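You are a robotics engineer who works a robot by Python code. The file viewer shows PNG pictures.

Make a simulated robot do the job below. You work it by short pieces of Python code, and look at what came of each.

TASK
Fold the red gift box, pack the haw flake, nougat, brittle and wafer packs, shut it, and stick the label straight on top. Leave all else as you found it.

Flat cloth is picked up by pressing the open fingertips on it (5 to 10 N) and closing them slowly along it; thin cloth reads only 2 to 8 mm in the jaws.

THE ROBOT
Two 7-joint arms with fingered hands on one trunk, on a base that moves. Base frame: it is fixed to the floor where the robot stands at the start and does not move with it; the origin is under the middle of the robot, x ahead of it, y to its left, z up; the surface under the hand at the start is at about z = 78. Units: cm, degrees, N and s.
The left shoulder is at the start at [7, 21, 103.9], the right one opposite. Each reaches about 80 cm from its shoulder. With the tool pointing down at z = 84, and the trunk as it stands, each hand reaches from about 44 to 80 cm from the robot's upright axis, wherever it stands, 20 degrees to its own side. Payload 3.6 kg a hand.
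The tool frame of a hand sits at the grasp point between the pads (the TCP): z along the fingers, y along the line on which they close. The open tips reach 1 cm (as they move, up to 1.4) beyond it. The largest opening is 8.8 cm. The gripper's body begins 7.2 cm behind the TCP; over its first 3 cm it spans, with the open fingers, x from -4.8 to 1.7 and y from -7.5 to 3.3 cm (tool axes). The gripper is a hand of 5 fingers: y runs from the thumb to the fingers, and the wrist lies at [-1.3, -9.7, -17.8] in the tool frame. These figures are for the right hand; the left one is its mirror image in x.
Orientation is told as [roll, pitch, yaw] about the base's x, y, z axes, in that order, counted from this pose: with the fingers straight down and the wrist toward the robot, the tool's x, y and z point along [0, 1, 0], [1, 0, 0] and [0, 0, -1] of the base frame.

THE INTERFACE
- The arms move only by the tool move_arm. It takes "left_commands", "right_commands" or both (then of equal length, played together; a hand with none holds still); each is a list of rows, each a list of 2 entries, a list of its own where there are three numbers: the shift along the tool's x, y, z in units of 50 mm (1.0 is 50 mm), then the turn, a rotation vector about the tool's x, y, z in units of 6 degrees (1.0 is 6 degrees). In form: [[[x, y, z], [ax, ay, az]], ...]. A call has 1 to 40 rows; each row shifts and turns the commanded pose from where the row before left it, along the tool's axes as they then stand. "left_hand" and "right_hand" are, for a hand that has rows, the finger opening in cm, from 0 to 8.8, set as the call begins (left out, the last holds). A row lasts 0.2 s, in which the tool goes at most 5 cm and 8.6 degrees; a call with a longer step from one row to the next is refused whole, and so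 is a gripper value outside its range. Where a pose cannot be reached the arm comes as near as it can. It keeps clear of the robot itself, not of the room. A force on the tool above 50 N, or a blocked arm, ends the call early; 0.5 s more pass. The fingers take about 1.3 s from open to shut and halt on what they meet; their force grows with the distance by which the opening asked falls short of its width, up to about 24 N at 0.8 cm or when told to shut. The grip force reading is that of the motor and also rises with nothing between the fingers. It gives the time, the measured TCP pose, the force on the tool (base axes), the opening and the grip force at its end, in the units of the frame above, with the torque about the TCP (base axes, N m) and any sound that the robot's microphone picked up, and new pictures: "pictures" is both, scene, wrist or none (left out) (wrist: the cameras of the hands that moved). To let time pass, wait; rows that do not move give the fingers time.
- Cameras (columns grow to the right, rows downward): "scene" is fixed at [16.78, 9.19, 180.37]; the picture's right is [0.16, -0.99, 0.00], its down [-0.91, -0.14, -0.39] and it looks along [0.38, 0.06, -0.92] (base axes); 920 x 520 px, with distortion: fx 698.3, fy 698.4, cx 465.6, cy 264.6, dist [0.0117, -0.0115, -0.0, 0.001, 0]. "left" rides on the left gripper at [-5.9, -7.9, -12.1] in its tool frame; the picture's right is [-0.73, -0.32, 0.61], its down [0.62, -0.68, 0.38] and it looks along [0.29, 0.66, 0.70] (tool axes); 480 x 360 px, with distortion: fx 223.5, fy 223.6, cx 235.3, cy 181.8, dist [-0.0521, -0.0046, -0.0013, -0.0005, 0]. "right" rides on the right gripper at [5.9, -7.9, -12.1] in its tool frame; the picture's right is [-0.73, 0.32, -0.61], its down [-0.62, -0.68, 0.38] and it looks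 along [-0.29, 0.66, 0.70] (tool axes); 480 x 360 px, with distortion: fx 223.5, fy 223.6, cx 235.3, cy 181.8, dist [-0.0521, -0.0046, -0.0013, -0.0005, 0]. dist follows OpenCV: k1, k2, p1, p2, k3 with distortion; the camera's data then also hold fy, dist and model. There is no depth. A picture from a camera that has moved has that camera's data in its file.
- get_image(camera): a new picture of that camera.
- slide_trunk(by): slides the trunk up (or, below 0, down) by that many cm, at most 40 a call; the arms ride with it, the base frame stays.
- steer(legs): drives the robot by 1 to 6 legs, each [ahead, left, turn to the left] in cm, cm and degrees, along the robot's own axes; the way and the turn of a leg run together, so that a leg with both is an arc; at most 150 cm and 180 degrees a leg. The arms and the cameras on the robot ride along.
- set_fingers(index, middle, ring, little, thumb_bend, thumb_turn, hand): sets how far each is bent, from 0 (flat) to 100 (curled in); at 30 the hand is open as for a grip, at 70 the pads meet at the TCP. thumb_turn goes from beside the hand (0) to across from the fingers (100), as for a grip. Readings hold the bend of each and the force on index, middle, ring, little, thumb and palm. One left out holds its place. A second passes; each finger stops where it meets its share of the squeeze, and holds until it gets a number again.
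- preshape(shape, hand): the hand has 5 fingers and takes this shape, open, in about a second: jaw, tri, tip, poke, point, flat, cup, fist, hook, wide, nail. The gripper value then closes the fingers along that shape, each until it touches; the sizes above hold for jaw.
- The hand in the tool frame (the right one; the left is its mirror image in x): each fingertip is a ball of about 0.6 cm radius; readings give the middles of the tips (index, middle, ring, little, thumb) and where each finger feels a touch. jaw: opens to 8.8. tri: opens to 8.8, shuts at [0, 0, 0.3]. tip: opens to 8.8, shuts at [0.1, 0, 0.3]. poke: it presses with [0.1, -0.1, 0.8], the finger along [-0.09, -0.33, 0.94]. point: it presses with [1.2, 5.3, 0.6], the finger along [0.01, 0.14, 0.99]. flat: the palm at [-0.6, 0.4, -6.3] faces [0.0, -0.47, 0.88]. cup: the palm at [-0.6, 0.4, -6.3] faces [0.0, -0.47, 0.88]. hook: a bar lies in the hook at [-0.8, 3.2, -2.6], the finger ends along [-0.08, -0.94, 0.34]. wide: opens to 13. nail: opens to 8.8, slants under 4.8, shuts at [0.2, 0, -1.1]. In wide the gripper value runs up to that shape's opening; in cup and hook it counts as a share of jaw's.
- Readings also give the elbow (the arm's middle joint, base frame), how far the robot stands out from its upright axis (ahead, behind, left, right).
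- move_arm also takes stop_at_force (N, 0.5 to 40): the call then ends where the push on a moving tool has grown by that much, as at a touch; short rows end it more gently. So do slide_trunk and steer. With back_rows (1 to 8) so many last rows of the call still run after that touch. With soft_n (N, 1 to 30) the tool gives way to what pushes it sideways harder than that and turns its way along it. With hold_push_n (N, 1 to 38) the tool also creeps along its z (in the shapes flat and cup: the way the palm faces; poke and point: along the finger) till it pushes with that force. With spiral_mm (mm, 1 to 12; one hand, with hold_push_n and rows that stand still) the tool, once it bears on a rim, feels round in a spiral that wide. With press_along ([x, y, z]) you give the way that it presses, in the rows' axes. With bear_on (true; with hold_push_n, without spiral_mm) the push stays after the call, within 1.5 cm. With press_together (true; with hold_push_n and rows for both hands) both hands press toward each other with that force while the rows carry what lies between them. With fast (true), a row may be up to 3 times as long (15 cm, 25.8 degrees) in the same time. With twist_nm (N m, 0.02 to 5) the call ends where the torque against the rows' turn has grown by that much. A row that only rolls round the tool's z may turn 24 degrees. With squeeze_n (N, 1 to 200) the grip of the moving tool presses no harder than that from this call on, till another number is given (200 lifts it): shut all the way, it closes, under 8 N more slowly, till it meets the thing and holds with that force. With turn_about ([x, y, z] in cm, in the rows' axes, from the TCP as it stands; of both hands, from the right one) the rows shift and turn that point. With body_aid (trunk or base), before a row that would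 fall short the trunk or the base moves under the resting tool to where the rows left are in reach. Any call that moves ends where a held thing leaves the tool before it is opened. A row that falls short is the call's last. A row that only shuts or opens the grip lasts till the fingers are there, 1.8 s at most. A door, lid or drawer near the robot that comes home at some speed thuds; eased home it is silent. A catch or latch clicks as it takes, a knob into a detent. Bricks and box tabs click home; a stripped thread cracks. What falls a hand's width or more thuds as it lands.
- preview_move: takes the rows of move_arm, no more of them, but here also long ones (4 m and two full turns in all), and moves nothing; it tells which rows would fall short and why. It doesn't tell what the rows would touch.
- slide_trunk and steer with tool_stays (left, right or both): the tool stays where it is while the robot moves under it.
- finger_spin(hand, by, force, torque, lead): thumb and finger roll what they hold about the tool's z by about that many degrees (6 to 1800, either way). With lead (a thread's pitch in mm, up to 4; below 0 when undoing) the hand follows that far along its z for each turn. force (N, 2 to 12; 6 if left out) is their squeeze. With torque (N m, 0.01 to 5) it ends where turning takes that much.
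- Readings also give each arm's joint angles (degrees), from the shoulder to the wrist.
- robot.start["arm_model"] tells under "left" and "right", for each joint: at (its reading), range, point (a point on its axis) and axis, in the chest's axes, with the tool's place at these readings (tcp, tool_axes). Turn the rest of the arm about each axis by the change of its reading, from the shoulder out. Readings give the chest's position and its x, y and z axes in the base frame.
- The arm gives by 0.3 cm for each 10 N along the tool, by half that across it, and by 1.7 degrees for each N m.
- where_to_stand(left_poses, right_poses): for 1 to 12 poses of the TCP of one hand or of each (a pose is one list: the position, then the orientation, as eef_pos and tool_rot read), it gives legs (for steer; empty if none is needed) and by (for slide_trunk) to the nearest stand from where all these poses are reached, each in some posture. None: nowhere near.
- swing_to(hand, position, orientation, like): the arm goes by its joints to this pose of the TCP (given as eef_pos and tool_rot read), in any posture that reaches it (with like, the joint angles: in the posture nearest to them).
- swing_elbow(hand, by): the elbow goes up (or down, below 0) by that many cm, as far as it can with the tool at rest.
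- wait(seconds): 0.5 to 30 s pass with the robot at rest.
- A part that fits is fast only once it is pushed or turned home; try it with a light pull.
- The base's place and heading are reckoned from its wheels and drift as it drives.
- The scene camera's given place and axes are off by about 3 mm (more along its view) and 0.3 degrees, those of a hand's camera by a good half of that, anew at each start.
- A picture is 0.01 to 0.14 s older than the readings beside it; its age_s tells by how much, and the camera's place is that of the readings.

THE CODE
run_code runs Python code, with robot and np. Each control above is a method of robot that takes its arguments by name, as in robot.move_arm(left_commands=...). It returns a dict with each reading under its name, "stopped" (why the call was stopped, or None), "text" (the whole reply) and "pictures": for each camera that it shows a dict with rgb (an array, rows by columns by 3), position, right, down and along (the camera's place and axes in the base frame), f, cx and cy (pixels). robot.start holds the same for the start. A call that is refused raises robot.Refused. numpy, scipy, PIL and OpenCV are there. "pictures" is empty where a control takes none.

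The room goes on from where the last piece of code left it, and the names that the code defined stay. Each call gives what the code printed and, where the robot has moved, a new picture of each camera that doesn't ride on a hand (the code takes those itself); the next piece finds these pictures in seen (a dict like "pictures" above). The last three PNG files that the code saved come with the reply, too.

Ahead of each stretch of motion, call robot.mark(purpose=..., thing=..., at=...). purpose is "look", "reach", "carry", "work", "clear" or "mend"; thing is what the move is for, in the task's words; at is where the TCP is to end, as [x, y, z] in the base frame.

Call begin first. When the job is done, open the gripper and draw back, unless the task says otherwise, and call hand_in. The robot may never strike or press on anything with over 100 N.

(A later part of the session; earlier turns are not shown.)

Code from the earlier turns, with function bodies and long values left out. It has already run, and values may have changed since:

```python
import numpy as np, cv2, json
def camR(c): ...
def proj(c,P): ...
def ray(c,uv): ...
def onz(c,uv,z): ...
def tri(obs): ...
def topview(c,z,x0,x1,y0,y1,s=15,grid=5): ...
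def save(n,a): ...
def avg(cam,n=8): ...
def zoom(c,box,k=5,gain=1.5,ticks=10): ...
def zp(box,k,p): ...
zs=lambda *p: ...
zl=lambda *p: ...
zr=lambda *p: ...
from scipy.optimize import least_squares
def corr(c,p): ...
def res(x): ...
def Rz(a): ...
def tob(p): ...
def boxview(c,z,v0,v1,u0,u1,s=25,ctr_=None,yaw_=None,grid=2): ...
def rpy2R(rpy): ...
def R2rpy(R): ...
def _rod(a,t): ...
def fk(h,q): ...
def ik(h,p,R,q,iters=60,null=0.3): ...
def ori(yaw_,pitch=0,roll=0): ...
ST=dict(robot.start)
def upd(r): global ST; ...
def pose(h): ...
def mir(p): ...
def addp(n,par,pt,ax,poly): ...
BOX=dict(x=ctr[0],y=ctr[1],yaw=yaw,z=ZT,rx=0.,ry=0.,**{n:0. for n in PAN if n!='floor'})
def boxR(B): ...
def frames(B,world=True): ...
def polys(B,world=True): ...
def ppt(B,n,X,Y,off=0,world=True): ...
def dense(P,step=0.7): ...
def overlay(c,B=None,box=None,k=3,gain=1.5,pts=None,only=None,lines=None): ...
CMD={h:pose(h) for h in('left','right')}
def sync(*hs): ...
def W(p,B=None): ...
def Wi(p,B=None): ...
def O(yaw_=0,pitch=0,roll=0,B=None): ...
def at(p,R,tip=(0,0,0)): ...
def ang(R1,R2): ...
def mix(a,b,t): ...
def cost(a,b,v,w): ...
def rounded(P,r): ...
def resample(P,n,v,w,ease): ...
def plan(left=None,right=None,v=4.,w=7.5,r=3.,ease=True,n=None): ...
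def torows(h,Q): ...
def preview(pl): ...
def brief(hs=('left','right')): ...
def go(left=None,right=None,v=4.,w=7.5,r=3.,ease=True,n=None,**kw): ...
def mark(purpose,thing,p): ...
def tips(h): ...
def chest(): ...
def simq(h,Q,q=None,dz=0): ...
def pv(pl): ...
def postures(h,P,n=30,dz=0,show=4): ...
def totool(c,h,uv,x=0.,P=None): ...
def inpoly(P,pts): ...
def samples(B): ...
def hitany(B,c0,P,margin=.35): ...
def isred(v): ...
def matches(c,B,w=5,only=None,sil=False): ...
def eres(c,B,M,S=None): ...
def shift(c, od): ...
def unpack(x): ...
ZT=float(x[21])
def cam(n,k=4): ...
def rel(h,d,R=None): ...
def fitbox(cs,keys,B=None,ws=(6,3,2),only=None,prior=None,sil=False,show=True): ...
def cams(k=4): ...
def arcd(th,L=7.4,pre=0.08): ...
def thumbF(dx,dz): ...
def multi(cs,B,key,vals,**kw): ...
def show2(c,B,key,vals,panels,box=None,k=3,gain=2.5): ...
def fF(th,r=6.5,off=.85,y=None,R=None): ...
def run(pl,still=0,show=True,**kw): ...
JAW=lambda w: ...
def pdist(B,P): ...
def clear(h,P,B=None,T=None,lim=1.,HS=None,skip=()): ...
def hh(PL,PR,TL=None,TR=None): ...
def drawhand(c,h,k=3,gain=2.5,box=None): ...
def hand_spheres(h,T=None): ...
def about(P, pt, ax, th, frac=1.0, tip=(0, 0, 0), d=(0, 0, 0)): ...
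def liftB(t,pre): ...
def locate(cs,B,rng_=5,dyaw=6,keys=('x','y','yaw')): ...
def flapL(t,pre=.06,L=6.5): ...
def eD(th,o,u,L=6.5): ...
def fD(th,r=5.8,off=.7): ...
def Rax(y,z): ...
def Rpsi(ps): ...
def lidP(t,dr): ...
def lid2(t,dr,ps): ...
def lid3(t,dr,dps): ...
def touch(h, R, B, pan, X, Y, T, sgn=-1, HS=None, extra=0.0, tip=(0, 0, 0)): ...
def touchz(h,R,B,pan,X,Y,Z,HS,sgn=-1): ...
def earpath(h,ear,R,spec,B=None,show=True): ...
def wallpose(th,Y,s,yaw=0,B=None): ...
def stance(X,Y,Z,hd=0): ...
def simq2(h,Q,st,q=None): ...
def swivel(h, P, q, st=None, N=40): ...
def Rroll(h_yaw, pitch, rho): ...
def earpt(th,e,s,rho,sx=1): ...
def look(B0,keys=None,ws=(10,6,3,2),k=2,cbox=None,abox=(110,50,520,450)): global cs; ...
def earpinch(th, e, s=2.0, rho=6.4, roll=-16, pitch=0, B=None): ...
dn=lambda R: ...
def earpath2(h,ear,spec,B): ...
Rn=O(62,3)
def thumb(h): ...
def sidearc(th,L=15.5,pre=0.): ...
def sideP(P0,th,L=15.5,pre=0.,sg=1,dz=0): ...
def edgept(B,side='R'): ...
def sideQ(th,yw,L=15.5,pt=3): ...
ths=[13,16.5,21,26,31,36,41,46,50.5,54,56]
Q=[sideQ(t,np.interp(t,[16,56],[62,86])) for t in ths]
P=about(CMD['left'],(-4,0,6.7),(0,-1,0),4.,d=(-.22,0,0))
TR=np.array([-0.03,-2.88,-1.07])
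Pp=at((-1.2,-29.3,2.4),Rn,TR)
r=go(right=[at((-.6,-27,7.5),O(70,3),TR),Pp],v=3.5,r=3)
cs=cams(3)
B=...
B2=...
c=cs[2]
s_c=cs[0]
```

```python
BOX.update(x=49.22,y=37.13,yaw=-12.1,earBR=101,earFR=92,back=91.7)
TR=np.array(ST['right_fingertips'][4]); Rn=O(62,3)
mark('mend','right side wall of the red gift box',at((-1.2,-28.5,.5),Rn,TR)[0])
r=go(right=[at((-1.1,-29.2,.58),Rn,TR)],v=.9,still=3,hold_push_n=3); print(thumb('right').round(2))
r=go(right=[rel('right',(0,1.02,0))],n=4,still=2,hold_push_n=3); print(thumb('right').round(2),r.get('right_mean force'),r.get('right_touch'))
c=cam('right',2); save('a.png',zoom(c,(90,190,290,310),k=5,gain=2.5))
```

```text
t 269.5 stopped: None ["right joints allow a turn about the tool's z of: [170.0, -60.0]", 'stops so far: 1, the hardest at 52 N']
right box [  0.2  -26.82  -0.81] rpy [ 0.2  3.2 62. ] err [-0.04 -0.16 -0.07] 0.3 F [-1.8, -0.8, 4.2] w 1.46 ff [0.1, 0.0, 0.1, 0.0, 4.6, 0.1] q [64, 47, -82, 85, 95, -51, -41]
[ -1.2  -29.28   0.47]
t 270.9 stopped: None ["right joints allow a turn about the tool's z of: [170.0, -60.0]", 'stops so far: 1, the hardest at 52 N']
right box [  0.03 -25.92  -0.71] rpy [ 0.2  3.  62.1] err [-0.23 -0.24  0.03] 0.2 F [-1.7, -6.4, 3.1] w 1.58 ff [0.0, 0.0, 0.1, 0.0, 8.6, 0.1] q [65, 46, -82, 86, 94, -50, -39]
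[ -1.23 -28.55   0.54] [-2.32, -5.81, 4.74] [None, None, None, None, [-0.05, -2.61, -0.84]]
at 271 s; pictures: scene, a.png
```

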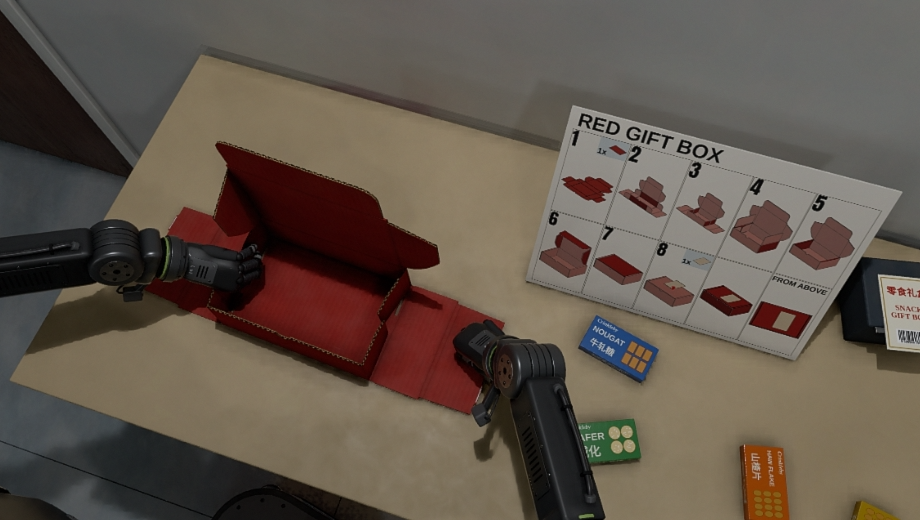

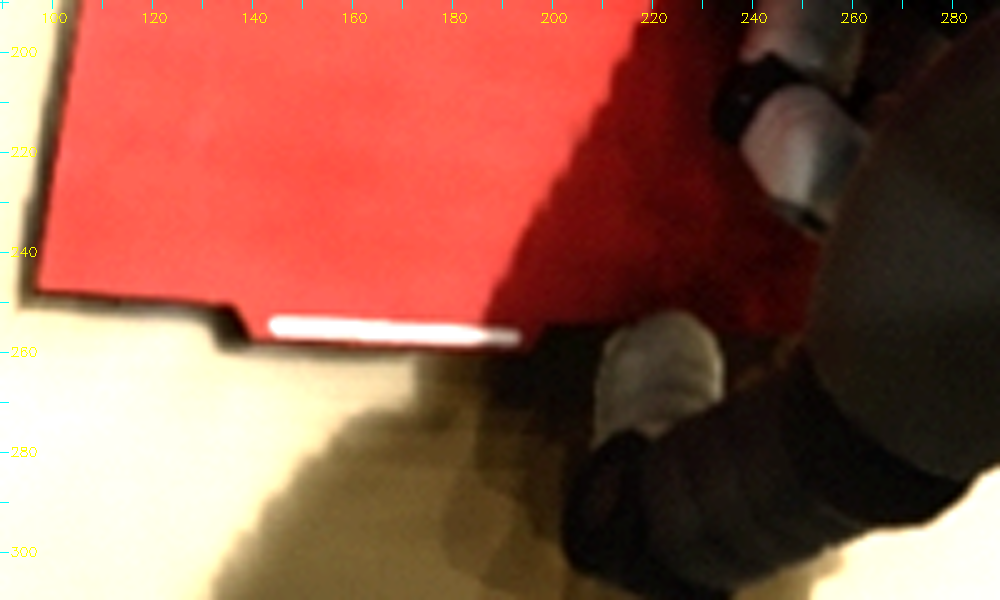

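```python
def chain(t1,be,r=7.9):
    a,b=np.radians(t1),np.radians(t1+be); return np.array([-7.6*np.cos(a)-r*np.cos(b),.085+7.6*np.sin(a)+r*np.sin(b)])
PA=CMD['right']; E0=chain(0,0)
def liftP(P0,t1,be,sg=1): d=chain(t1,be)-E0; return (P0[0]+Rz(BOX['yaw'])@np.array([0,sg*d[0],d[1]]),P0[1])
seq=[(.4,1),(1,3.5),(2.2,8),(4,15),(6.5,24),(10,33),(15,39),(21,43),(27.5,45),(33,45),(37.5,45),(40,45)]
Q=[liftP(PA,*s) for s in seq]
print([chain(*s).round(1).tolist() for s in seq])
mark('work','right side wall of the red gift box',Q[-1][0])
r=run({'right':Q},still=2); print(thumb('right').round(2),r.get('right_mean force'),r.get('right_touch'))
def sidelook(t1,st,inn,side='R',ws=(10,6,3,2),bbox=(20,20,260,200),keys=None):
    global cs
    cs=cams(2); o,s,i='out'+side,'strip'+side,'in'+side
    B=fitbox(cs,['x','y','yaw'],{**BOX,o:t1,s:st,i:inn},sil=True,only=['outL','inL','lid','tuck','floor','back','front'] if side=='R' else ['outR','lid','tuck','floor','back','front'],ws=(5,3,2))
    B=fitbox(cs,keys or [o,s],B,sil=True,ws=ws,prior={o:6,s:10,i:10},only=[o,s,i]); print('edge',edgept(B,side).round(2))
    return B
B=sidelook(39,23,23)
save('a.png',overlay(cs[0],B,box=(320,240,520,430),k=6,gain=1.5)); save('c.png',overlay(cs[2],B,k=2,gain=2.5)); save('b.png',overlay(cs[1],B,box=(20,20,260,200),k=4,gain=2.5))
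```

```text
[[-15.5, 0.3], [-15.5, 0.8], [-15.4, 1.8], [-15.1, 3.2], [-14.4, 5.0], [-13.3, 6.8], [-12.0, 8.4], [-10.6, 9.9], [-9.1, 11.1], [-8.0, 12.0], [-7.1, 12.5], [-6.5, 12.8]]
t 274.0 stopped: None ["right joints allow a turn about the tool's z of: [150.0, -60.0]", 'stops so far: 1, the hardest at 52 N']
right box [  0.05 -16.71  12.07] rpy [ 0.2  2.9 62.1] err [-0.16 -0.03  0.05] 0.2 F [-1.0, -2.4, 0.7] w 1.52 ff [0.0, 0.0, 0.0, 0.0, 1.7, 0.0] q [78, 40, -80, 98, 90, -60, -16]
[ -1.24 -19.21  13.3 ] [-0.14, -1.44, 0.58] [None, None, None, None, [0.42, -2.66, -0.54]]
{'x': 49.22, 'y': 37.26, 'yaw': -12.0} [(69, 0.98), (47, 0.74), (2, 0.94)]
{'outR': 39.27, 'stripR': 24.09} [(2, 1.41), (36, 0.19), (10, 0.86)]
edge [  0.   -18.99  12.72]
at 274 s; pictures: scene, a.png, c.png, b.png
```

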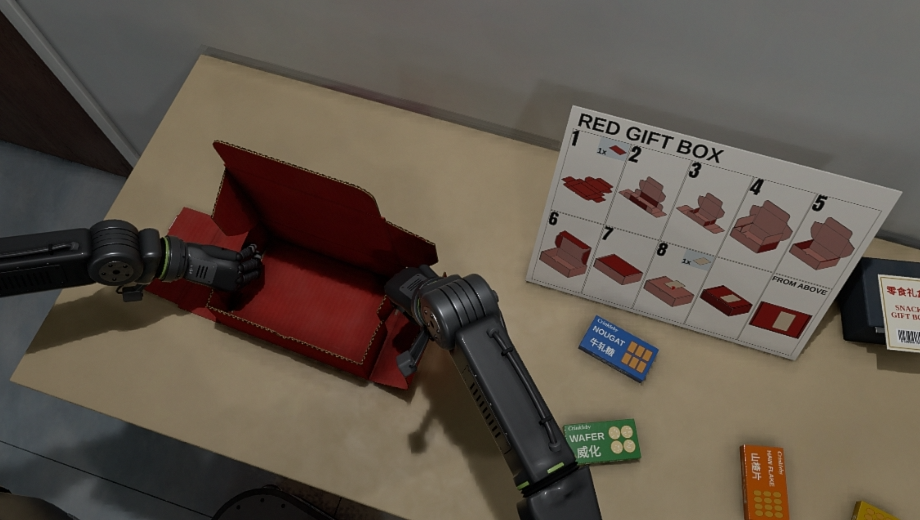

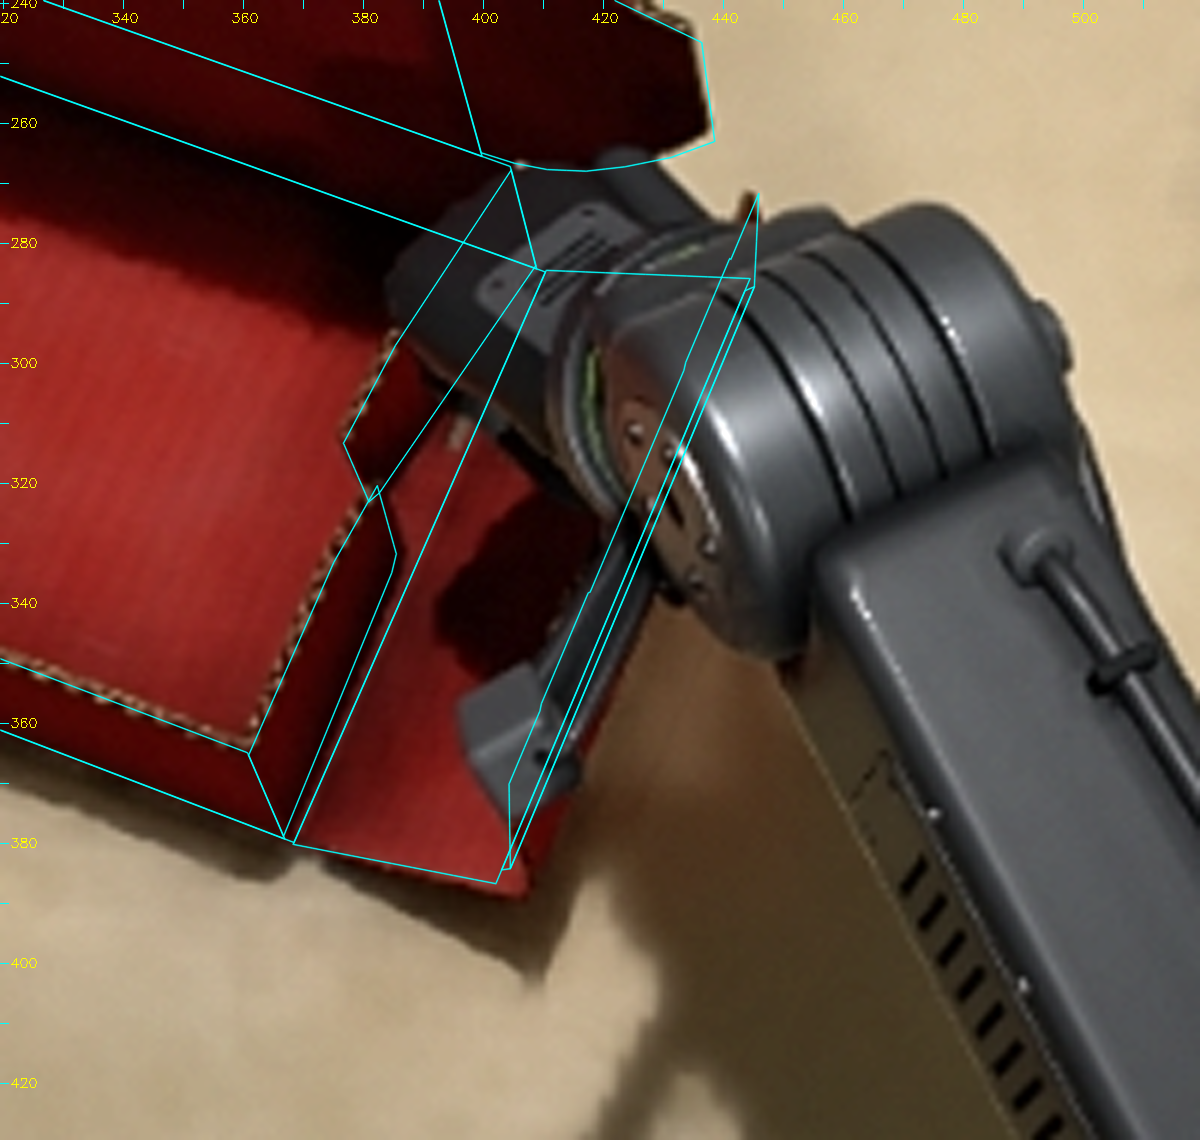

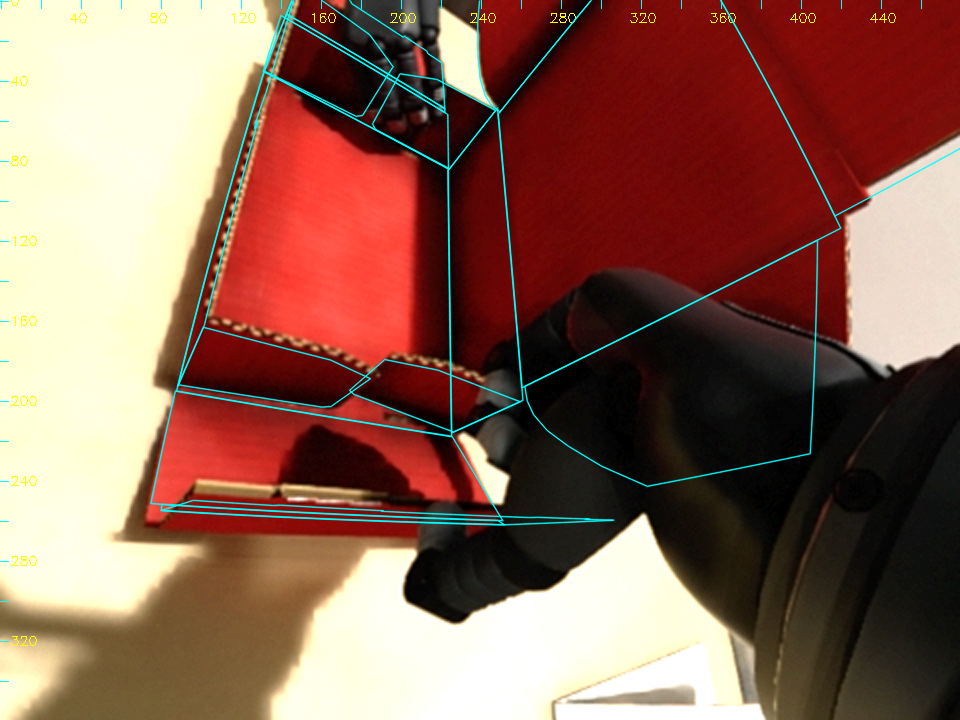

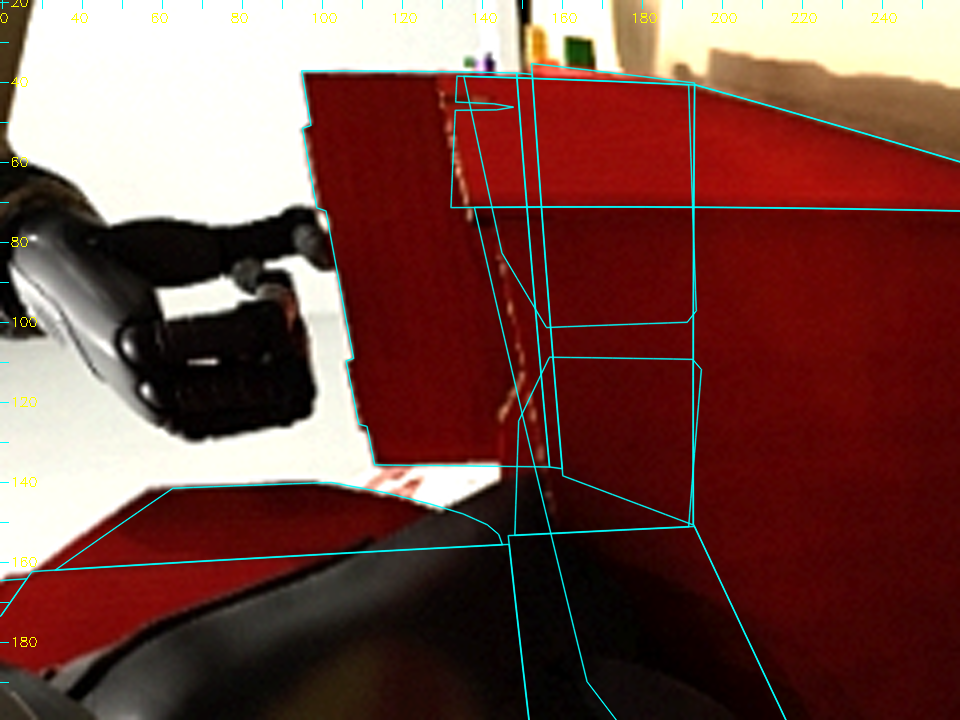

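```python
def rolled(B,a,sg=1):   # floor tilted by a degrees about its left (sg 1) or right crease
    return {**B,'rx':-sg*a,'z':ZT+12.5*np.sin(np.radians(a))}
def fit2(cs,keys,B,only=None,ws=(6,3,2),prior={},sg=1):
    B=dict(B); B.setdefault('roll',0.); x0=np.array([B[k] for k in keys],float); x=x0.copy(); sd=np.array([prior.get(k,.5 if k in('x','y') else 1.5 if k=='yaw' else 3 if k in('roll','lid','back','front','dustR') else 15) for k in keys])
    def mk(x):
        b={**B,**dict(zip(keys,x))}; b=rolled(b,b['roll'],sg)
        if sg==1 and 'outL' not in keys and abs(B['outL'])<8: b['outL']=b['roll']
        return b
    for w in ws:
        Ms=[matches(c,mk(x),w,only,True) for c in cs]
        def f(x):
            b=mk(x); S=samples(b); r=np.concatenate([eres(c,b,M,S) for c,M in zip(cs,Ms)])/.7
            return np.r_[np.sign(r)*np.sqrt(2*np.log1p(r*r/2)),(x-x0)/sd]
        x=least_squares(f,x,max_nfev=12).x
    b=mk(x); print({k:round(float(v),2) for k,v in zip(keys,x)},[(len(M[0]),round(float(np.median(np.abs(eres(c,b,M)))),2) if len(M[0]) else 0) for c,M in zip(cs,Ms)])
    return b
B=fit2(cs,['x','y','yaw','roll','back','front','outR','stripR','dustR'],{**BOX,'roll':1.5,'outR':32,'stripR':27,'inR':27},ws=(8,5,3,2))
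def toB(B,p): T=frames(B)['floor']; return T[0].T@(p-T[1])
print('inner corner',toB(B,ppt(B,'inR',7.45,-28)).round(2),'flap',[toB(B,ppt(B,'dustR',s,-y)).round(2).tolist() for s,y in((22.4,18),(20.3,16.8),(18.5,15.5),(16.3,13.3))])
save('a.png',overlay(cs[0],B,box=(110,120,520,430),k=3,gain=1.5)); save('c.png',overlay(cs[2],B,k=2,gain=2.5)); save('b.png',overlay(cs[1],B,box=(0,20,340,300),k=3,gain=2.5)); brief()
```

```text
{'x': 49.18, 'y': 37.08, 'yaw': -11.99, 'roll': 1.33, 'back': 91.71, 'front': 91.57, 'outR': 32.4, 'stripR': 32.37, 'dustR': 0.98} [(98, 0.37), (125, 0.26), (35, 0.23)]
inner corner [  7.45 -18.95  12.  ] flap [[7.55, -18.0, 14.37], [7.64, -16.8, 12.28], [7.72, -15.5, 10.48], [7.82, -13.3, 8.28]]
left box [ 1.77 12.26  1.92] rpy [ 40.6   0.5 -99.6] err [ 0.19 -0.11 -0.23] 1.5 F [0.5, 1.3, 20.8] w 0.01 ff [12.7, 5.5, 1.5, 0.5, 26.1, 15.4] q [48, 69, -74, 112, 81, -23, -72]
right box [  0.05 -16.71  12.07] rpy [ 0.2  2.9 62.1] err [-0.16 -0.03  0.05] 0.2 F [-1.0, -2.4, 0.7] w 1.52 ff [0.0, 0.0, 0.0, 0.0, 1.7, 0.0] q [78, 40, -80, 98, 90, -60, -16]
at 274 s; pictures: a.png, c.png, b.png
```

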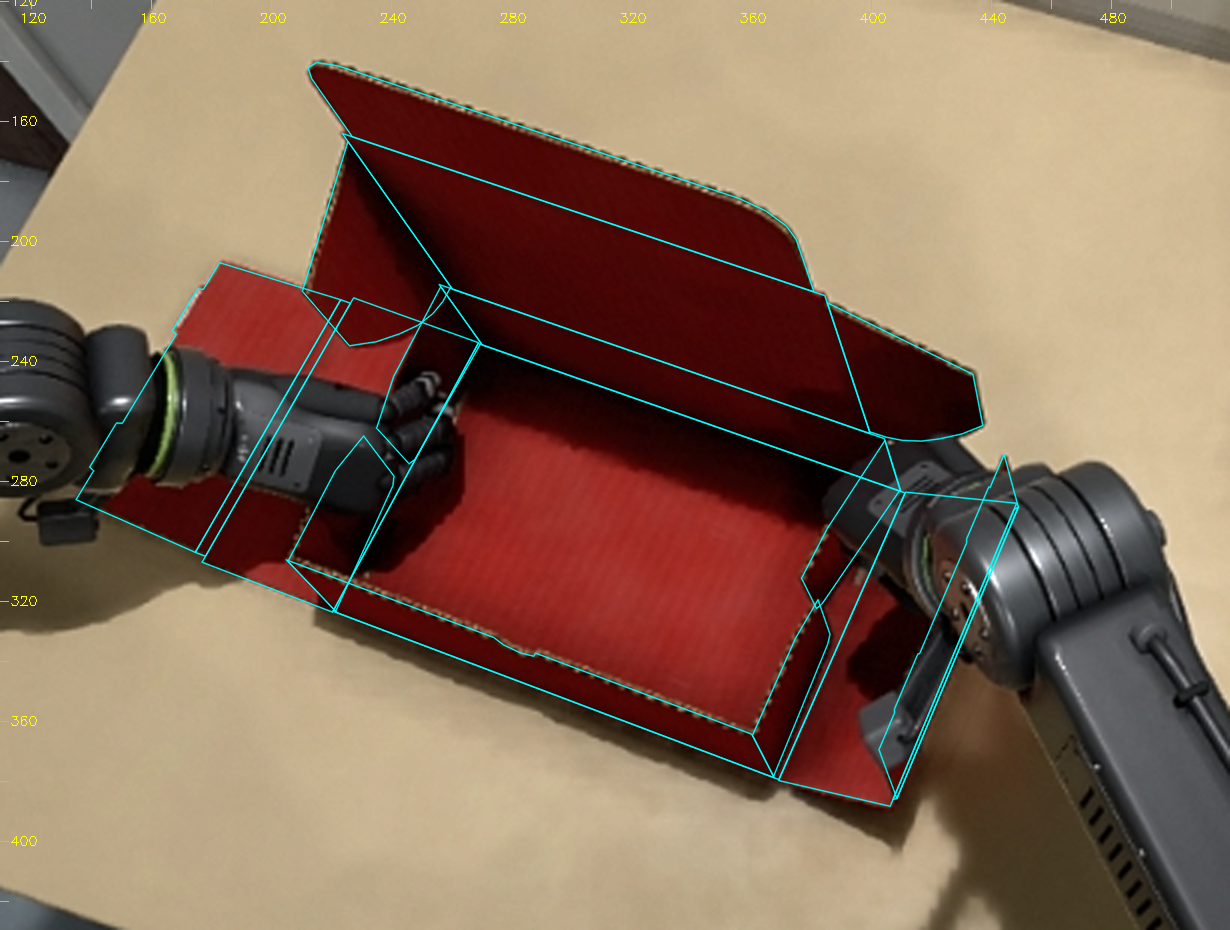

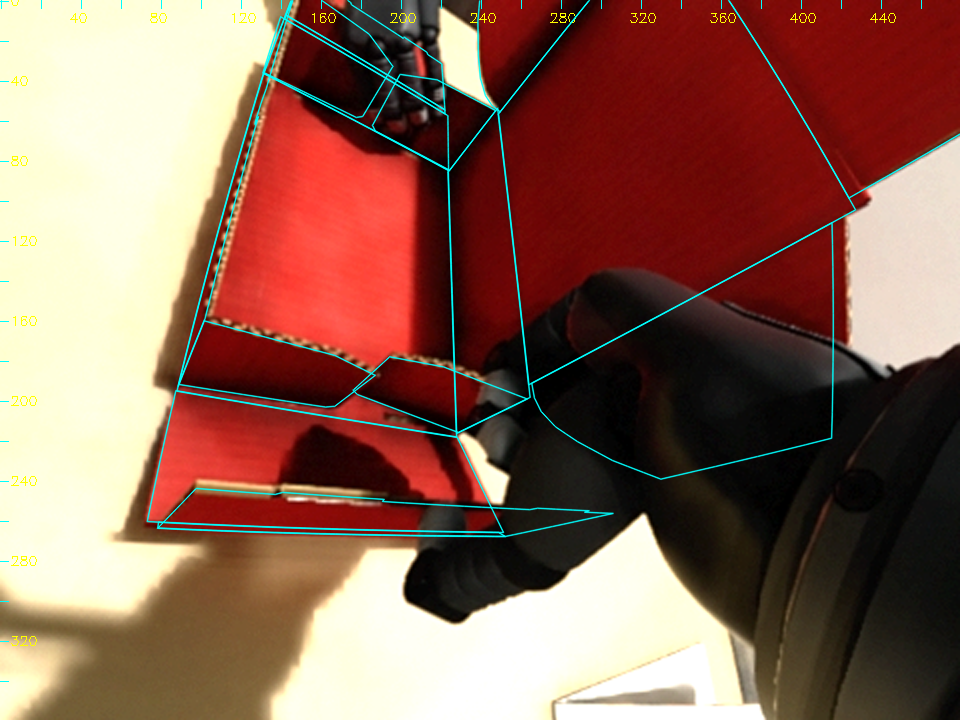

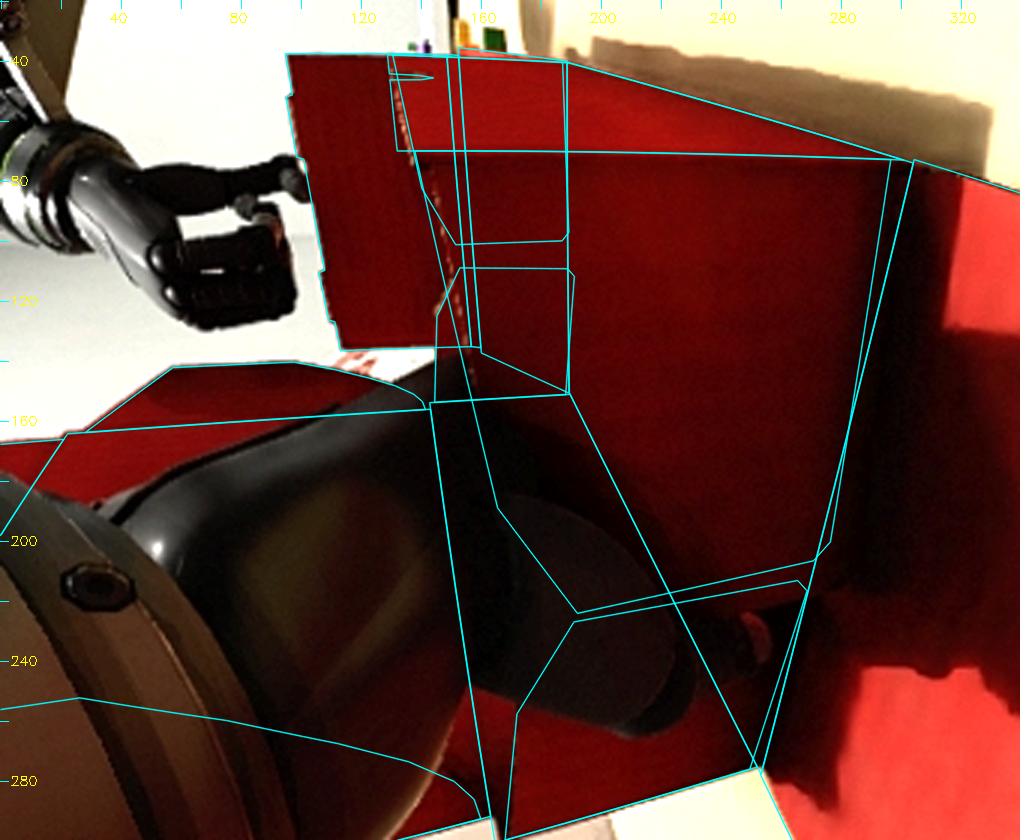

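```python
BOX.update(x=49.2,y=37.08,yaw=-12.0,roll=1.3)
PB=CMD['right']; TR=np.array(ST['right_fingertips'][4]); t0=thumb('right'); 
Ept=np.array([-18.95+12.5,12.0]); rad=np.linalg.norm(Ept); al=np.degrees(np.arctan2(Ept[1],-Ept[0]))+1.3; print(rad,al)
def swingP(da,dr=0.):
    a0,a=np.radians(al),np.radians(al+da); d=(rad+dr)*np.array([-np.cos(a),np.sin(a)])-rad*np.array([-np.cos(a0),np.sin(a0)])
    return (PB[0]+Rz(BOX['yaw'])@np.array([0,d[0],d[1]]),PB[1])
Q=[swingP(a,-a*.008) for a in(1.5,4,6.5,8.5,10,11.3,12.5)]
mark('work','right side wall of the red gift box',Q[-1][0])
r=run({'right':Q},still=2); print(thumb('right').round(2),r.get('right_mean force'),r.get('right_touch'))
cs=cams(2)
B=fit2(cs,['x','y','yaw','roll','back','outR','stripR','dustR'],{**BOX,'outR':44,'stripR':32,'inR':29},ws=(8,5,3,2))
print('inner corner',toB(B,ppt(B,'inR',7.45,-28)).round(2))
save('c.png',overlay(cs[2],B,k=2,gain=2.5)); save('b.png',zoom(cs[1],(20,20,200,190),k=6,gain=2.5))
```

```text
13.623600845591447 63.04197038529311
t 275.9 stopped: None ["right joints allow a turn about the tool's z of: [150.0, -60.0]", 'stops so far: 1, the hardest at 52 N']
right box [ -0.03 -13.88  13.06] rpy [ 0.1  3.  62. ] err [-0.23 -0.03  0.09] 0.1 F [-0.4, -1.6, 0.9] w 1.51 ff [0.1, 0.1, 0.1, 0.1, 1.5, 0.1] q [80, 37, -80, 98, 89, -61, -11]
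[ -1.33 -16.37  14.3 ] [-0.2, -1.06, 0.87] [None, None, None, None, [0.39, -2.63, -0.46]]
{'x': 49.18, 'y': 37.06, 'yaw': -12.01, 'roll': 1.14, 'back': 91.77, 'outR': 45.44, 'stripR': 33.7, 'dustR': 0.34} [(95, 0.39), (106, 0.29), (51, 0.55)]
inner corner [  7.45 -15.67  13.03]
at 276 s; pictures: scene, c.png, b.png
```

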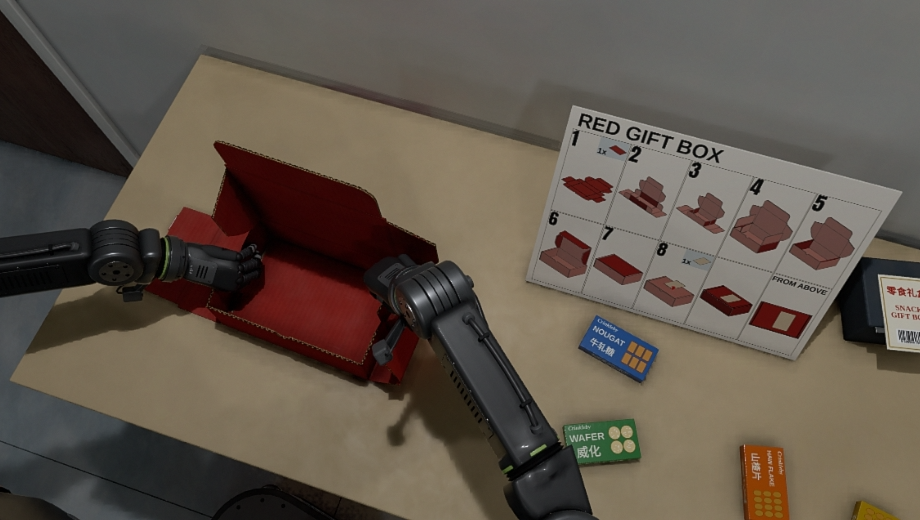

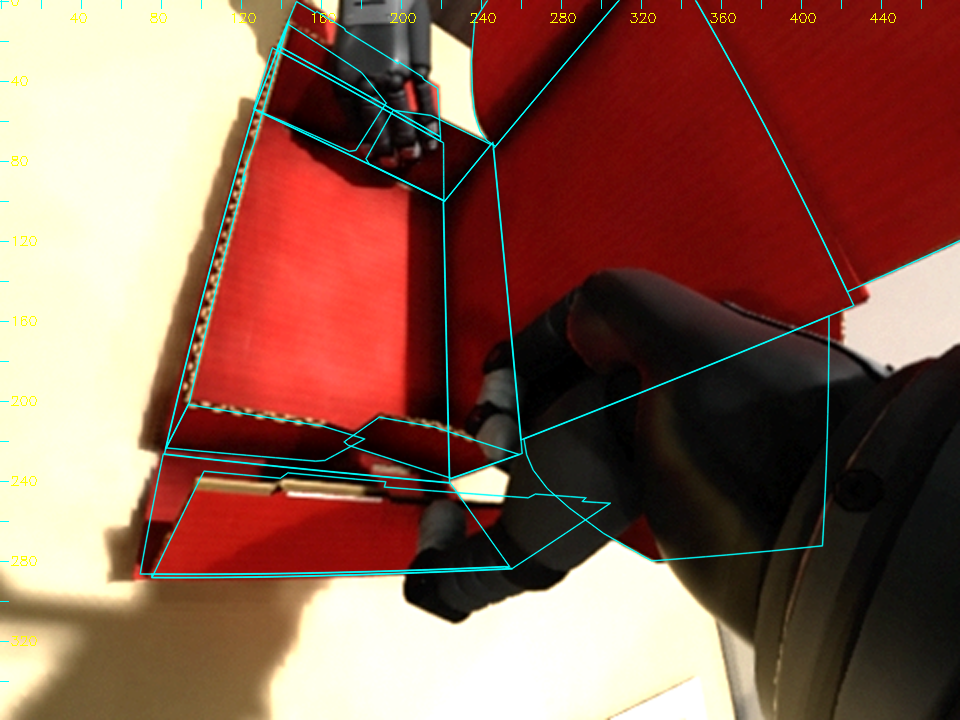

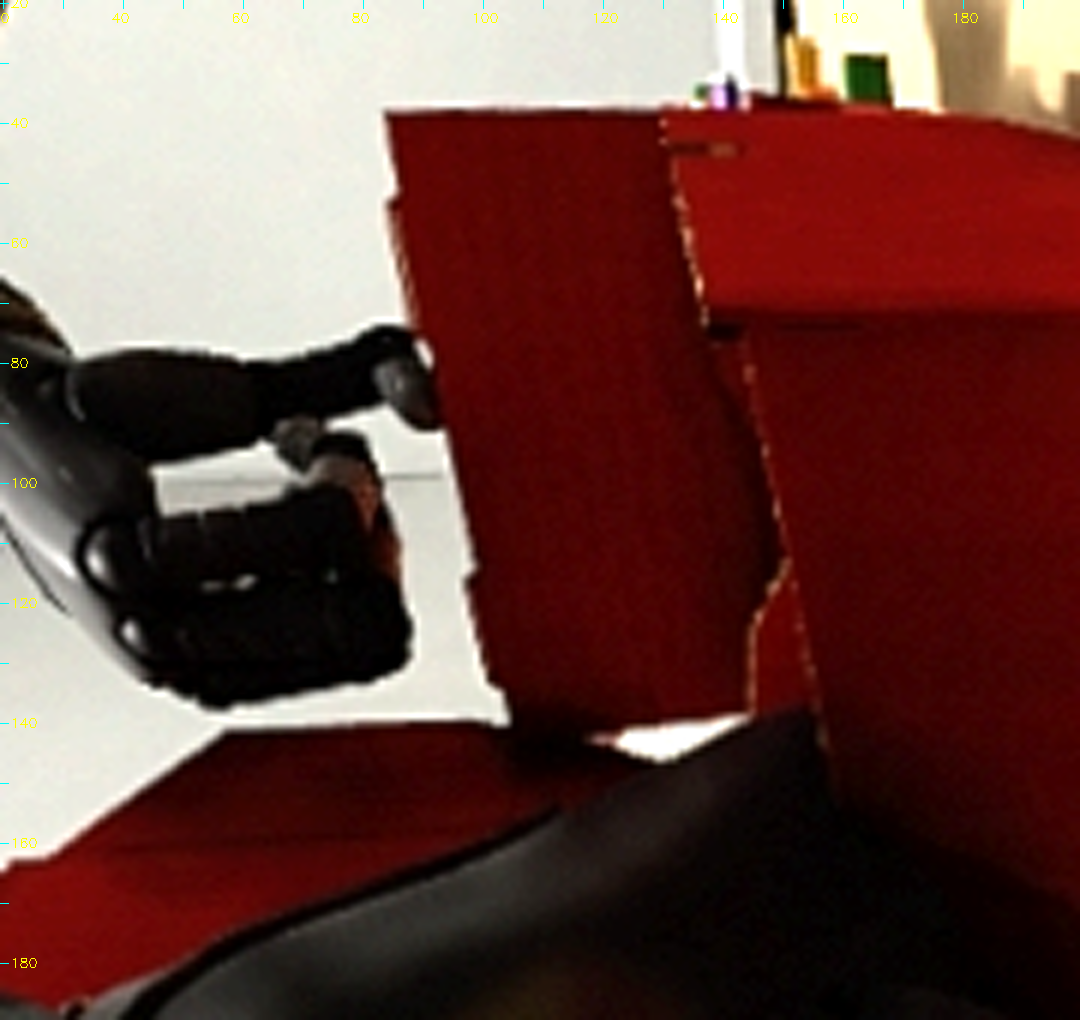

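```python
Q=[swingP(a,-a*.012) for a in(14.5,18,23,28,33,38,43,47.5,51,53)]
mark('work','right side wall of the red gift box',Q[-1][0])
r=run({'right':Q},still=2); print(thumb('right').round(2),r.get('right_mean force'),r.get('right_touch'))
cs=cams(2)
B=fit2(cs,['x','y','yaw','roll','back','outR','stripR'],{**BOX,'roll':.8,'outR':82,'stripR':35,'inR':32},ws=(10,6,3,2))
print('edge',toB(B,ppt(B,'inR',0,-28)).round(2))
save('a.png',overlay(cs[0],B,box=(320,240,520,430),k=5,gain=1.5)); save('c.png',overlay(cs[2],B,k=2,gain=2.5)); save('b.png',zoom(cs[1],(20,20,200,190),k=5,gain=2.5))
```

```text
t 278.4 stopped: None ["right joints allow a turn about the tool's z of: [130.0, -60.0]", 'stops so far: 1, the hardest at 52 N']
right box [ 0.09 -4.7  11.48] rpy [ 0.1  3.  62. ] err [-0.09  0.04 -0.06] 0.1 F [-1.1, -1.9, 0.9] w 1.48 ff [0.0, 0.0, 0.0, 0.1, 2.0, 0.0] q [80, 23, -84, 94, 81, -59, 0]
[-1.21 -7.19 12.72] [-0.1, -1.42, 1.27] [None, None, None, None, [0.48, -2.61, -0.56]]
{'x': 49.24, 'y': 37.08, 'yaw': -11.9, 'roll': 0.78, 'back': 91.15, 'outR': 79.67, 'stripR': 39.8} [(110, 0.48), (75, 0.36), (57, 0.75)]
edge [-0.   -7.15 11.57]
at 278 s; pictures: scene, a.png, c.png, b.png
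```

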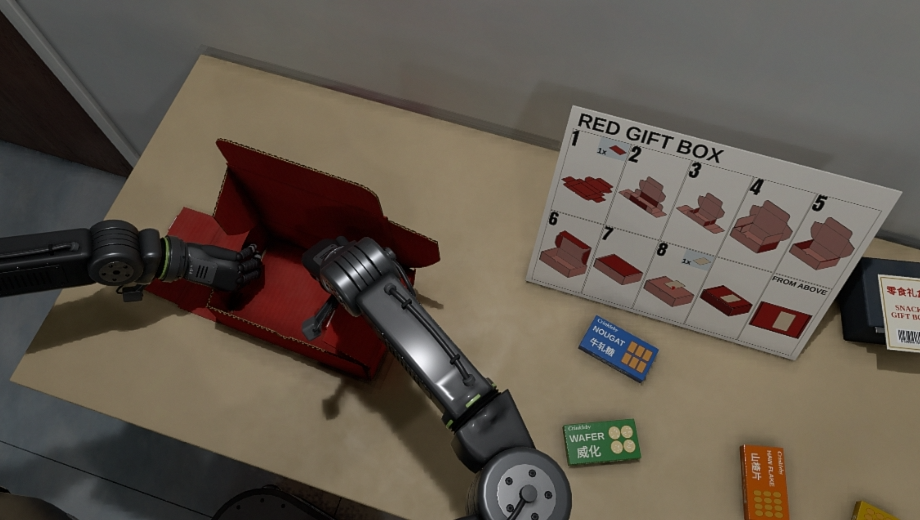

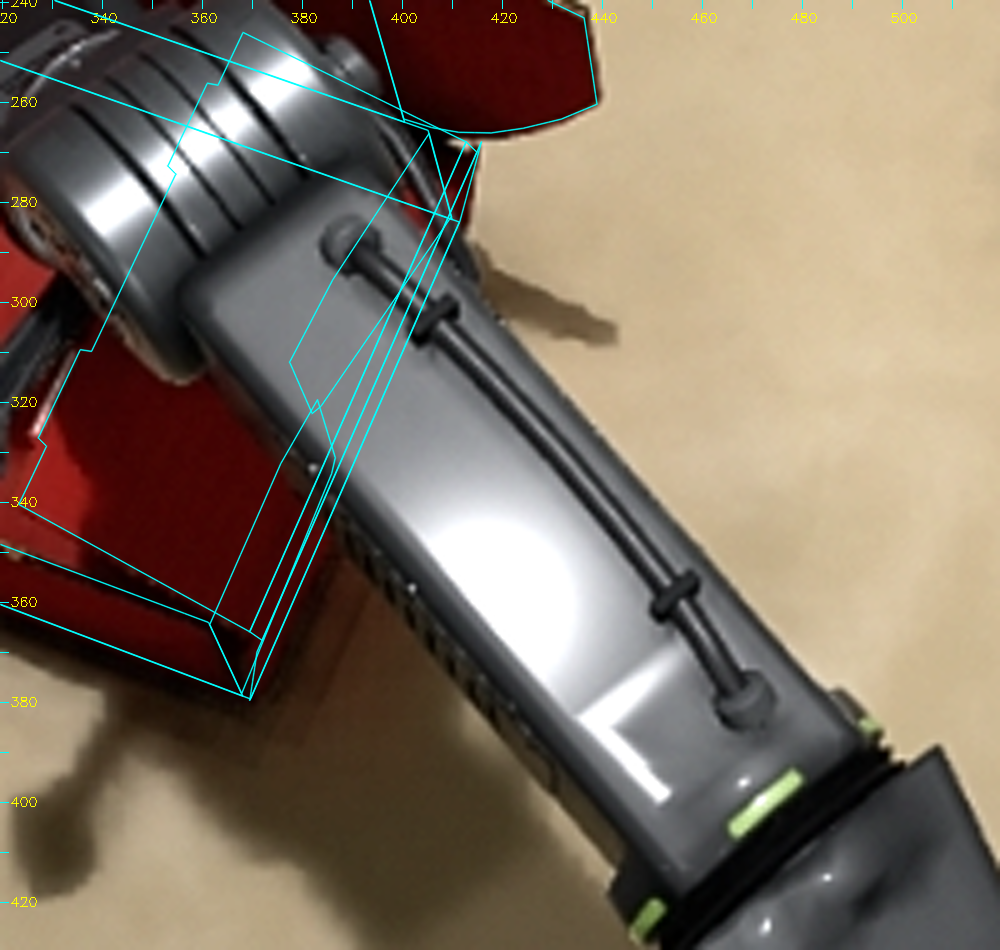

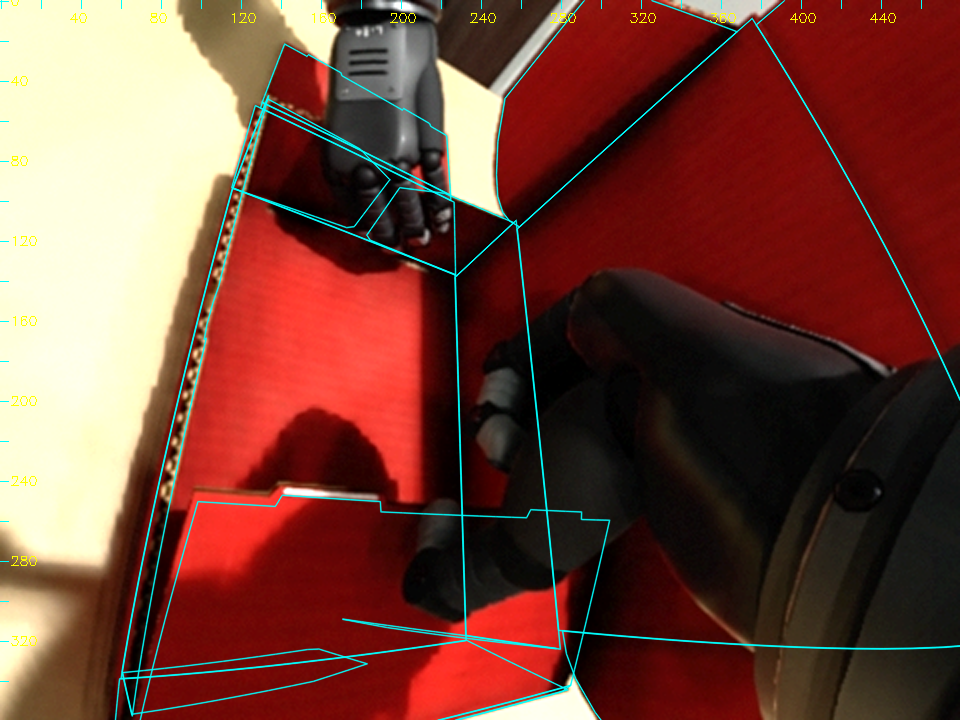

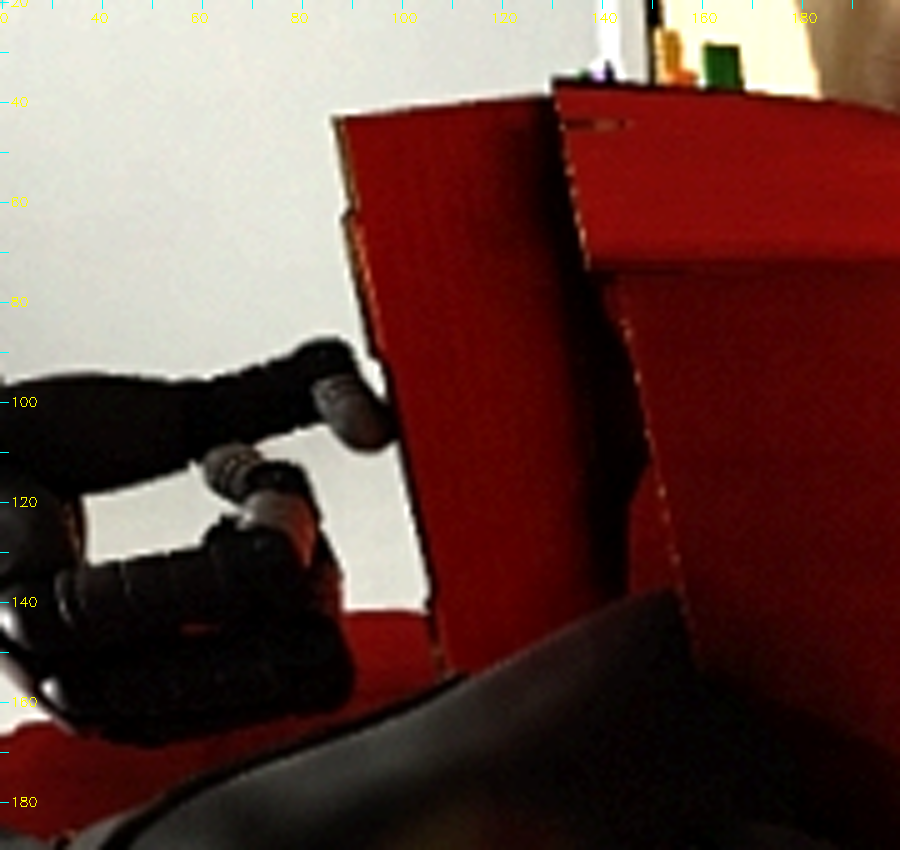

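```python
TR=np.array(ST['right_fingertips'][4]); sync('right'); t0=thumb('right'); print(t0)
def thP(u,Z,yw,pt,X=-1.2): return at((X,-12.5+u,Z),O(yw,pt),TR)
C0=np.array([t0[1]+12.5,t0[2]]); C1=np.array([1.9,10.1])
Q=[thP(*(C0+(C1-C0)*f),62+26*g,3-17*g) for f,g in((.06,0),(.18,0),(.32,.1),(.46,.28),(.6,.48),(.74,.68),(.86,.85),(.95,.96),(1,1))]
Bt={**BOX,'outR':86,'stripR':36,'inR':32}
HSn=hand_spheres('right')
print([(round(m),clear('right',P,Bt,HS=HSn,lim=.6)[:3]) for P,(q,e,m,J) in list(zip(Q,simq('right',Q)))[2::3]])
mark('work','right side wall of the red gift box',Q[-1][0])
r=run({'right':Q},still=2); print(thumb('right').round(2),r.get('right_mean force'),r.get('right_touch'))
cs=cams(2)
B=fit2(cs,['x','y','yaw','roll','back','outR','stripR'],{**BOX,'roll':.5,'outR':85,'stripR':36,'inR':33},ws=(10,6,3,2))
print('edge',toB(B,ppt(B,'inR',0,-28)).round(2))
save('a.png',overlay(cs[0],B,box=(300,240,480,420),k=5,gain=1.5)); save('c.png',overlay(cs[2],B,k=2,gain=2.5)); save('b.png',zoom(cs[1],(20,20,200,190),k=5,gain=2.5))
```

```text
[-1.20941688 -7.19458551 12.71543302]
[(28, []), (28, [(0.28, 'thumb', 'inR')]), (24, [(0.06, 'thumb', 'inR')])]
t 280.7 stopped: None ["right joints allow a turn about the tool's z of: [210.0, -50.0]", 'stops so far: 1, the hardest at 52 N']
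right box [-1.25 -7.64  9.96] rpy [ -0.2 -13.9  88. ] err [-0.15 -0.05  0.22] 0.2 F [-0.3, -0.3, 3.2] w 1.44 ff [0.0, 0.0, 0.0, 0.0, 3.4, 0.0] q [66, 30, -72, 88, 107, -58, -51]
[ -1.41 -10.62  10.33] [0.42, -0.25, 3.97] [None, None, None, None, [-0.34, -2.43, -0.44]]
{'x': 49.16, 'y': 37.13, 'yaw': -11.95, 'roll': -0.42, 'back': 90.95, 'outR': 88.48, 'stripR': 33.25} [(97, 0.6), (89, 0.37), (37, 1.21)]
edge [ 0.   -5.78 11.31]
at 281 s; pictures: scene, a.png, c.png, b.png
```

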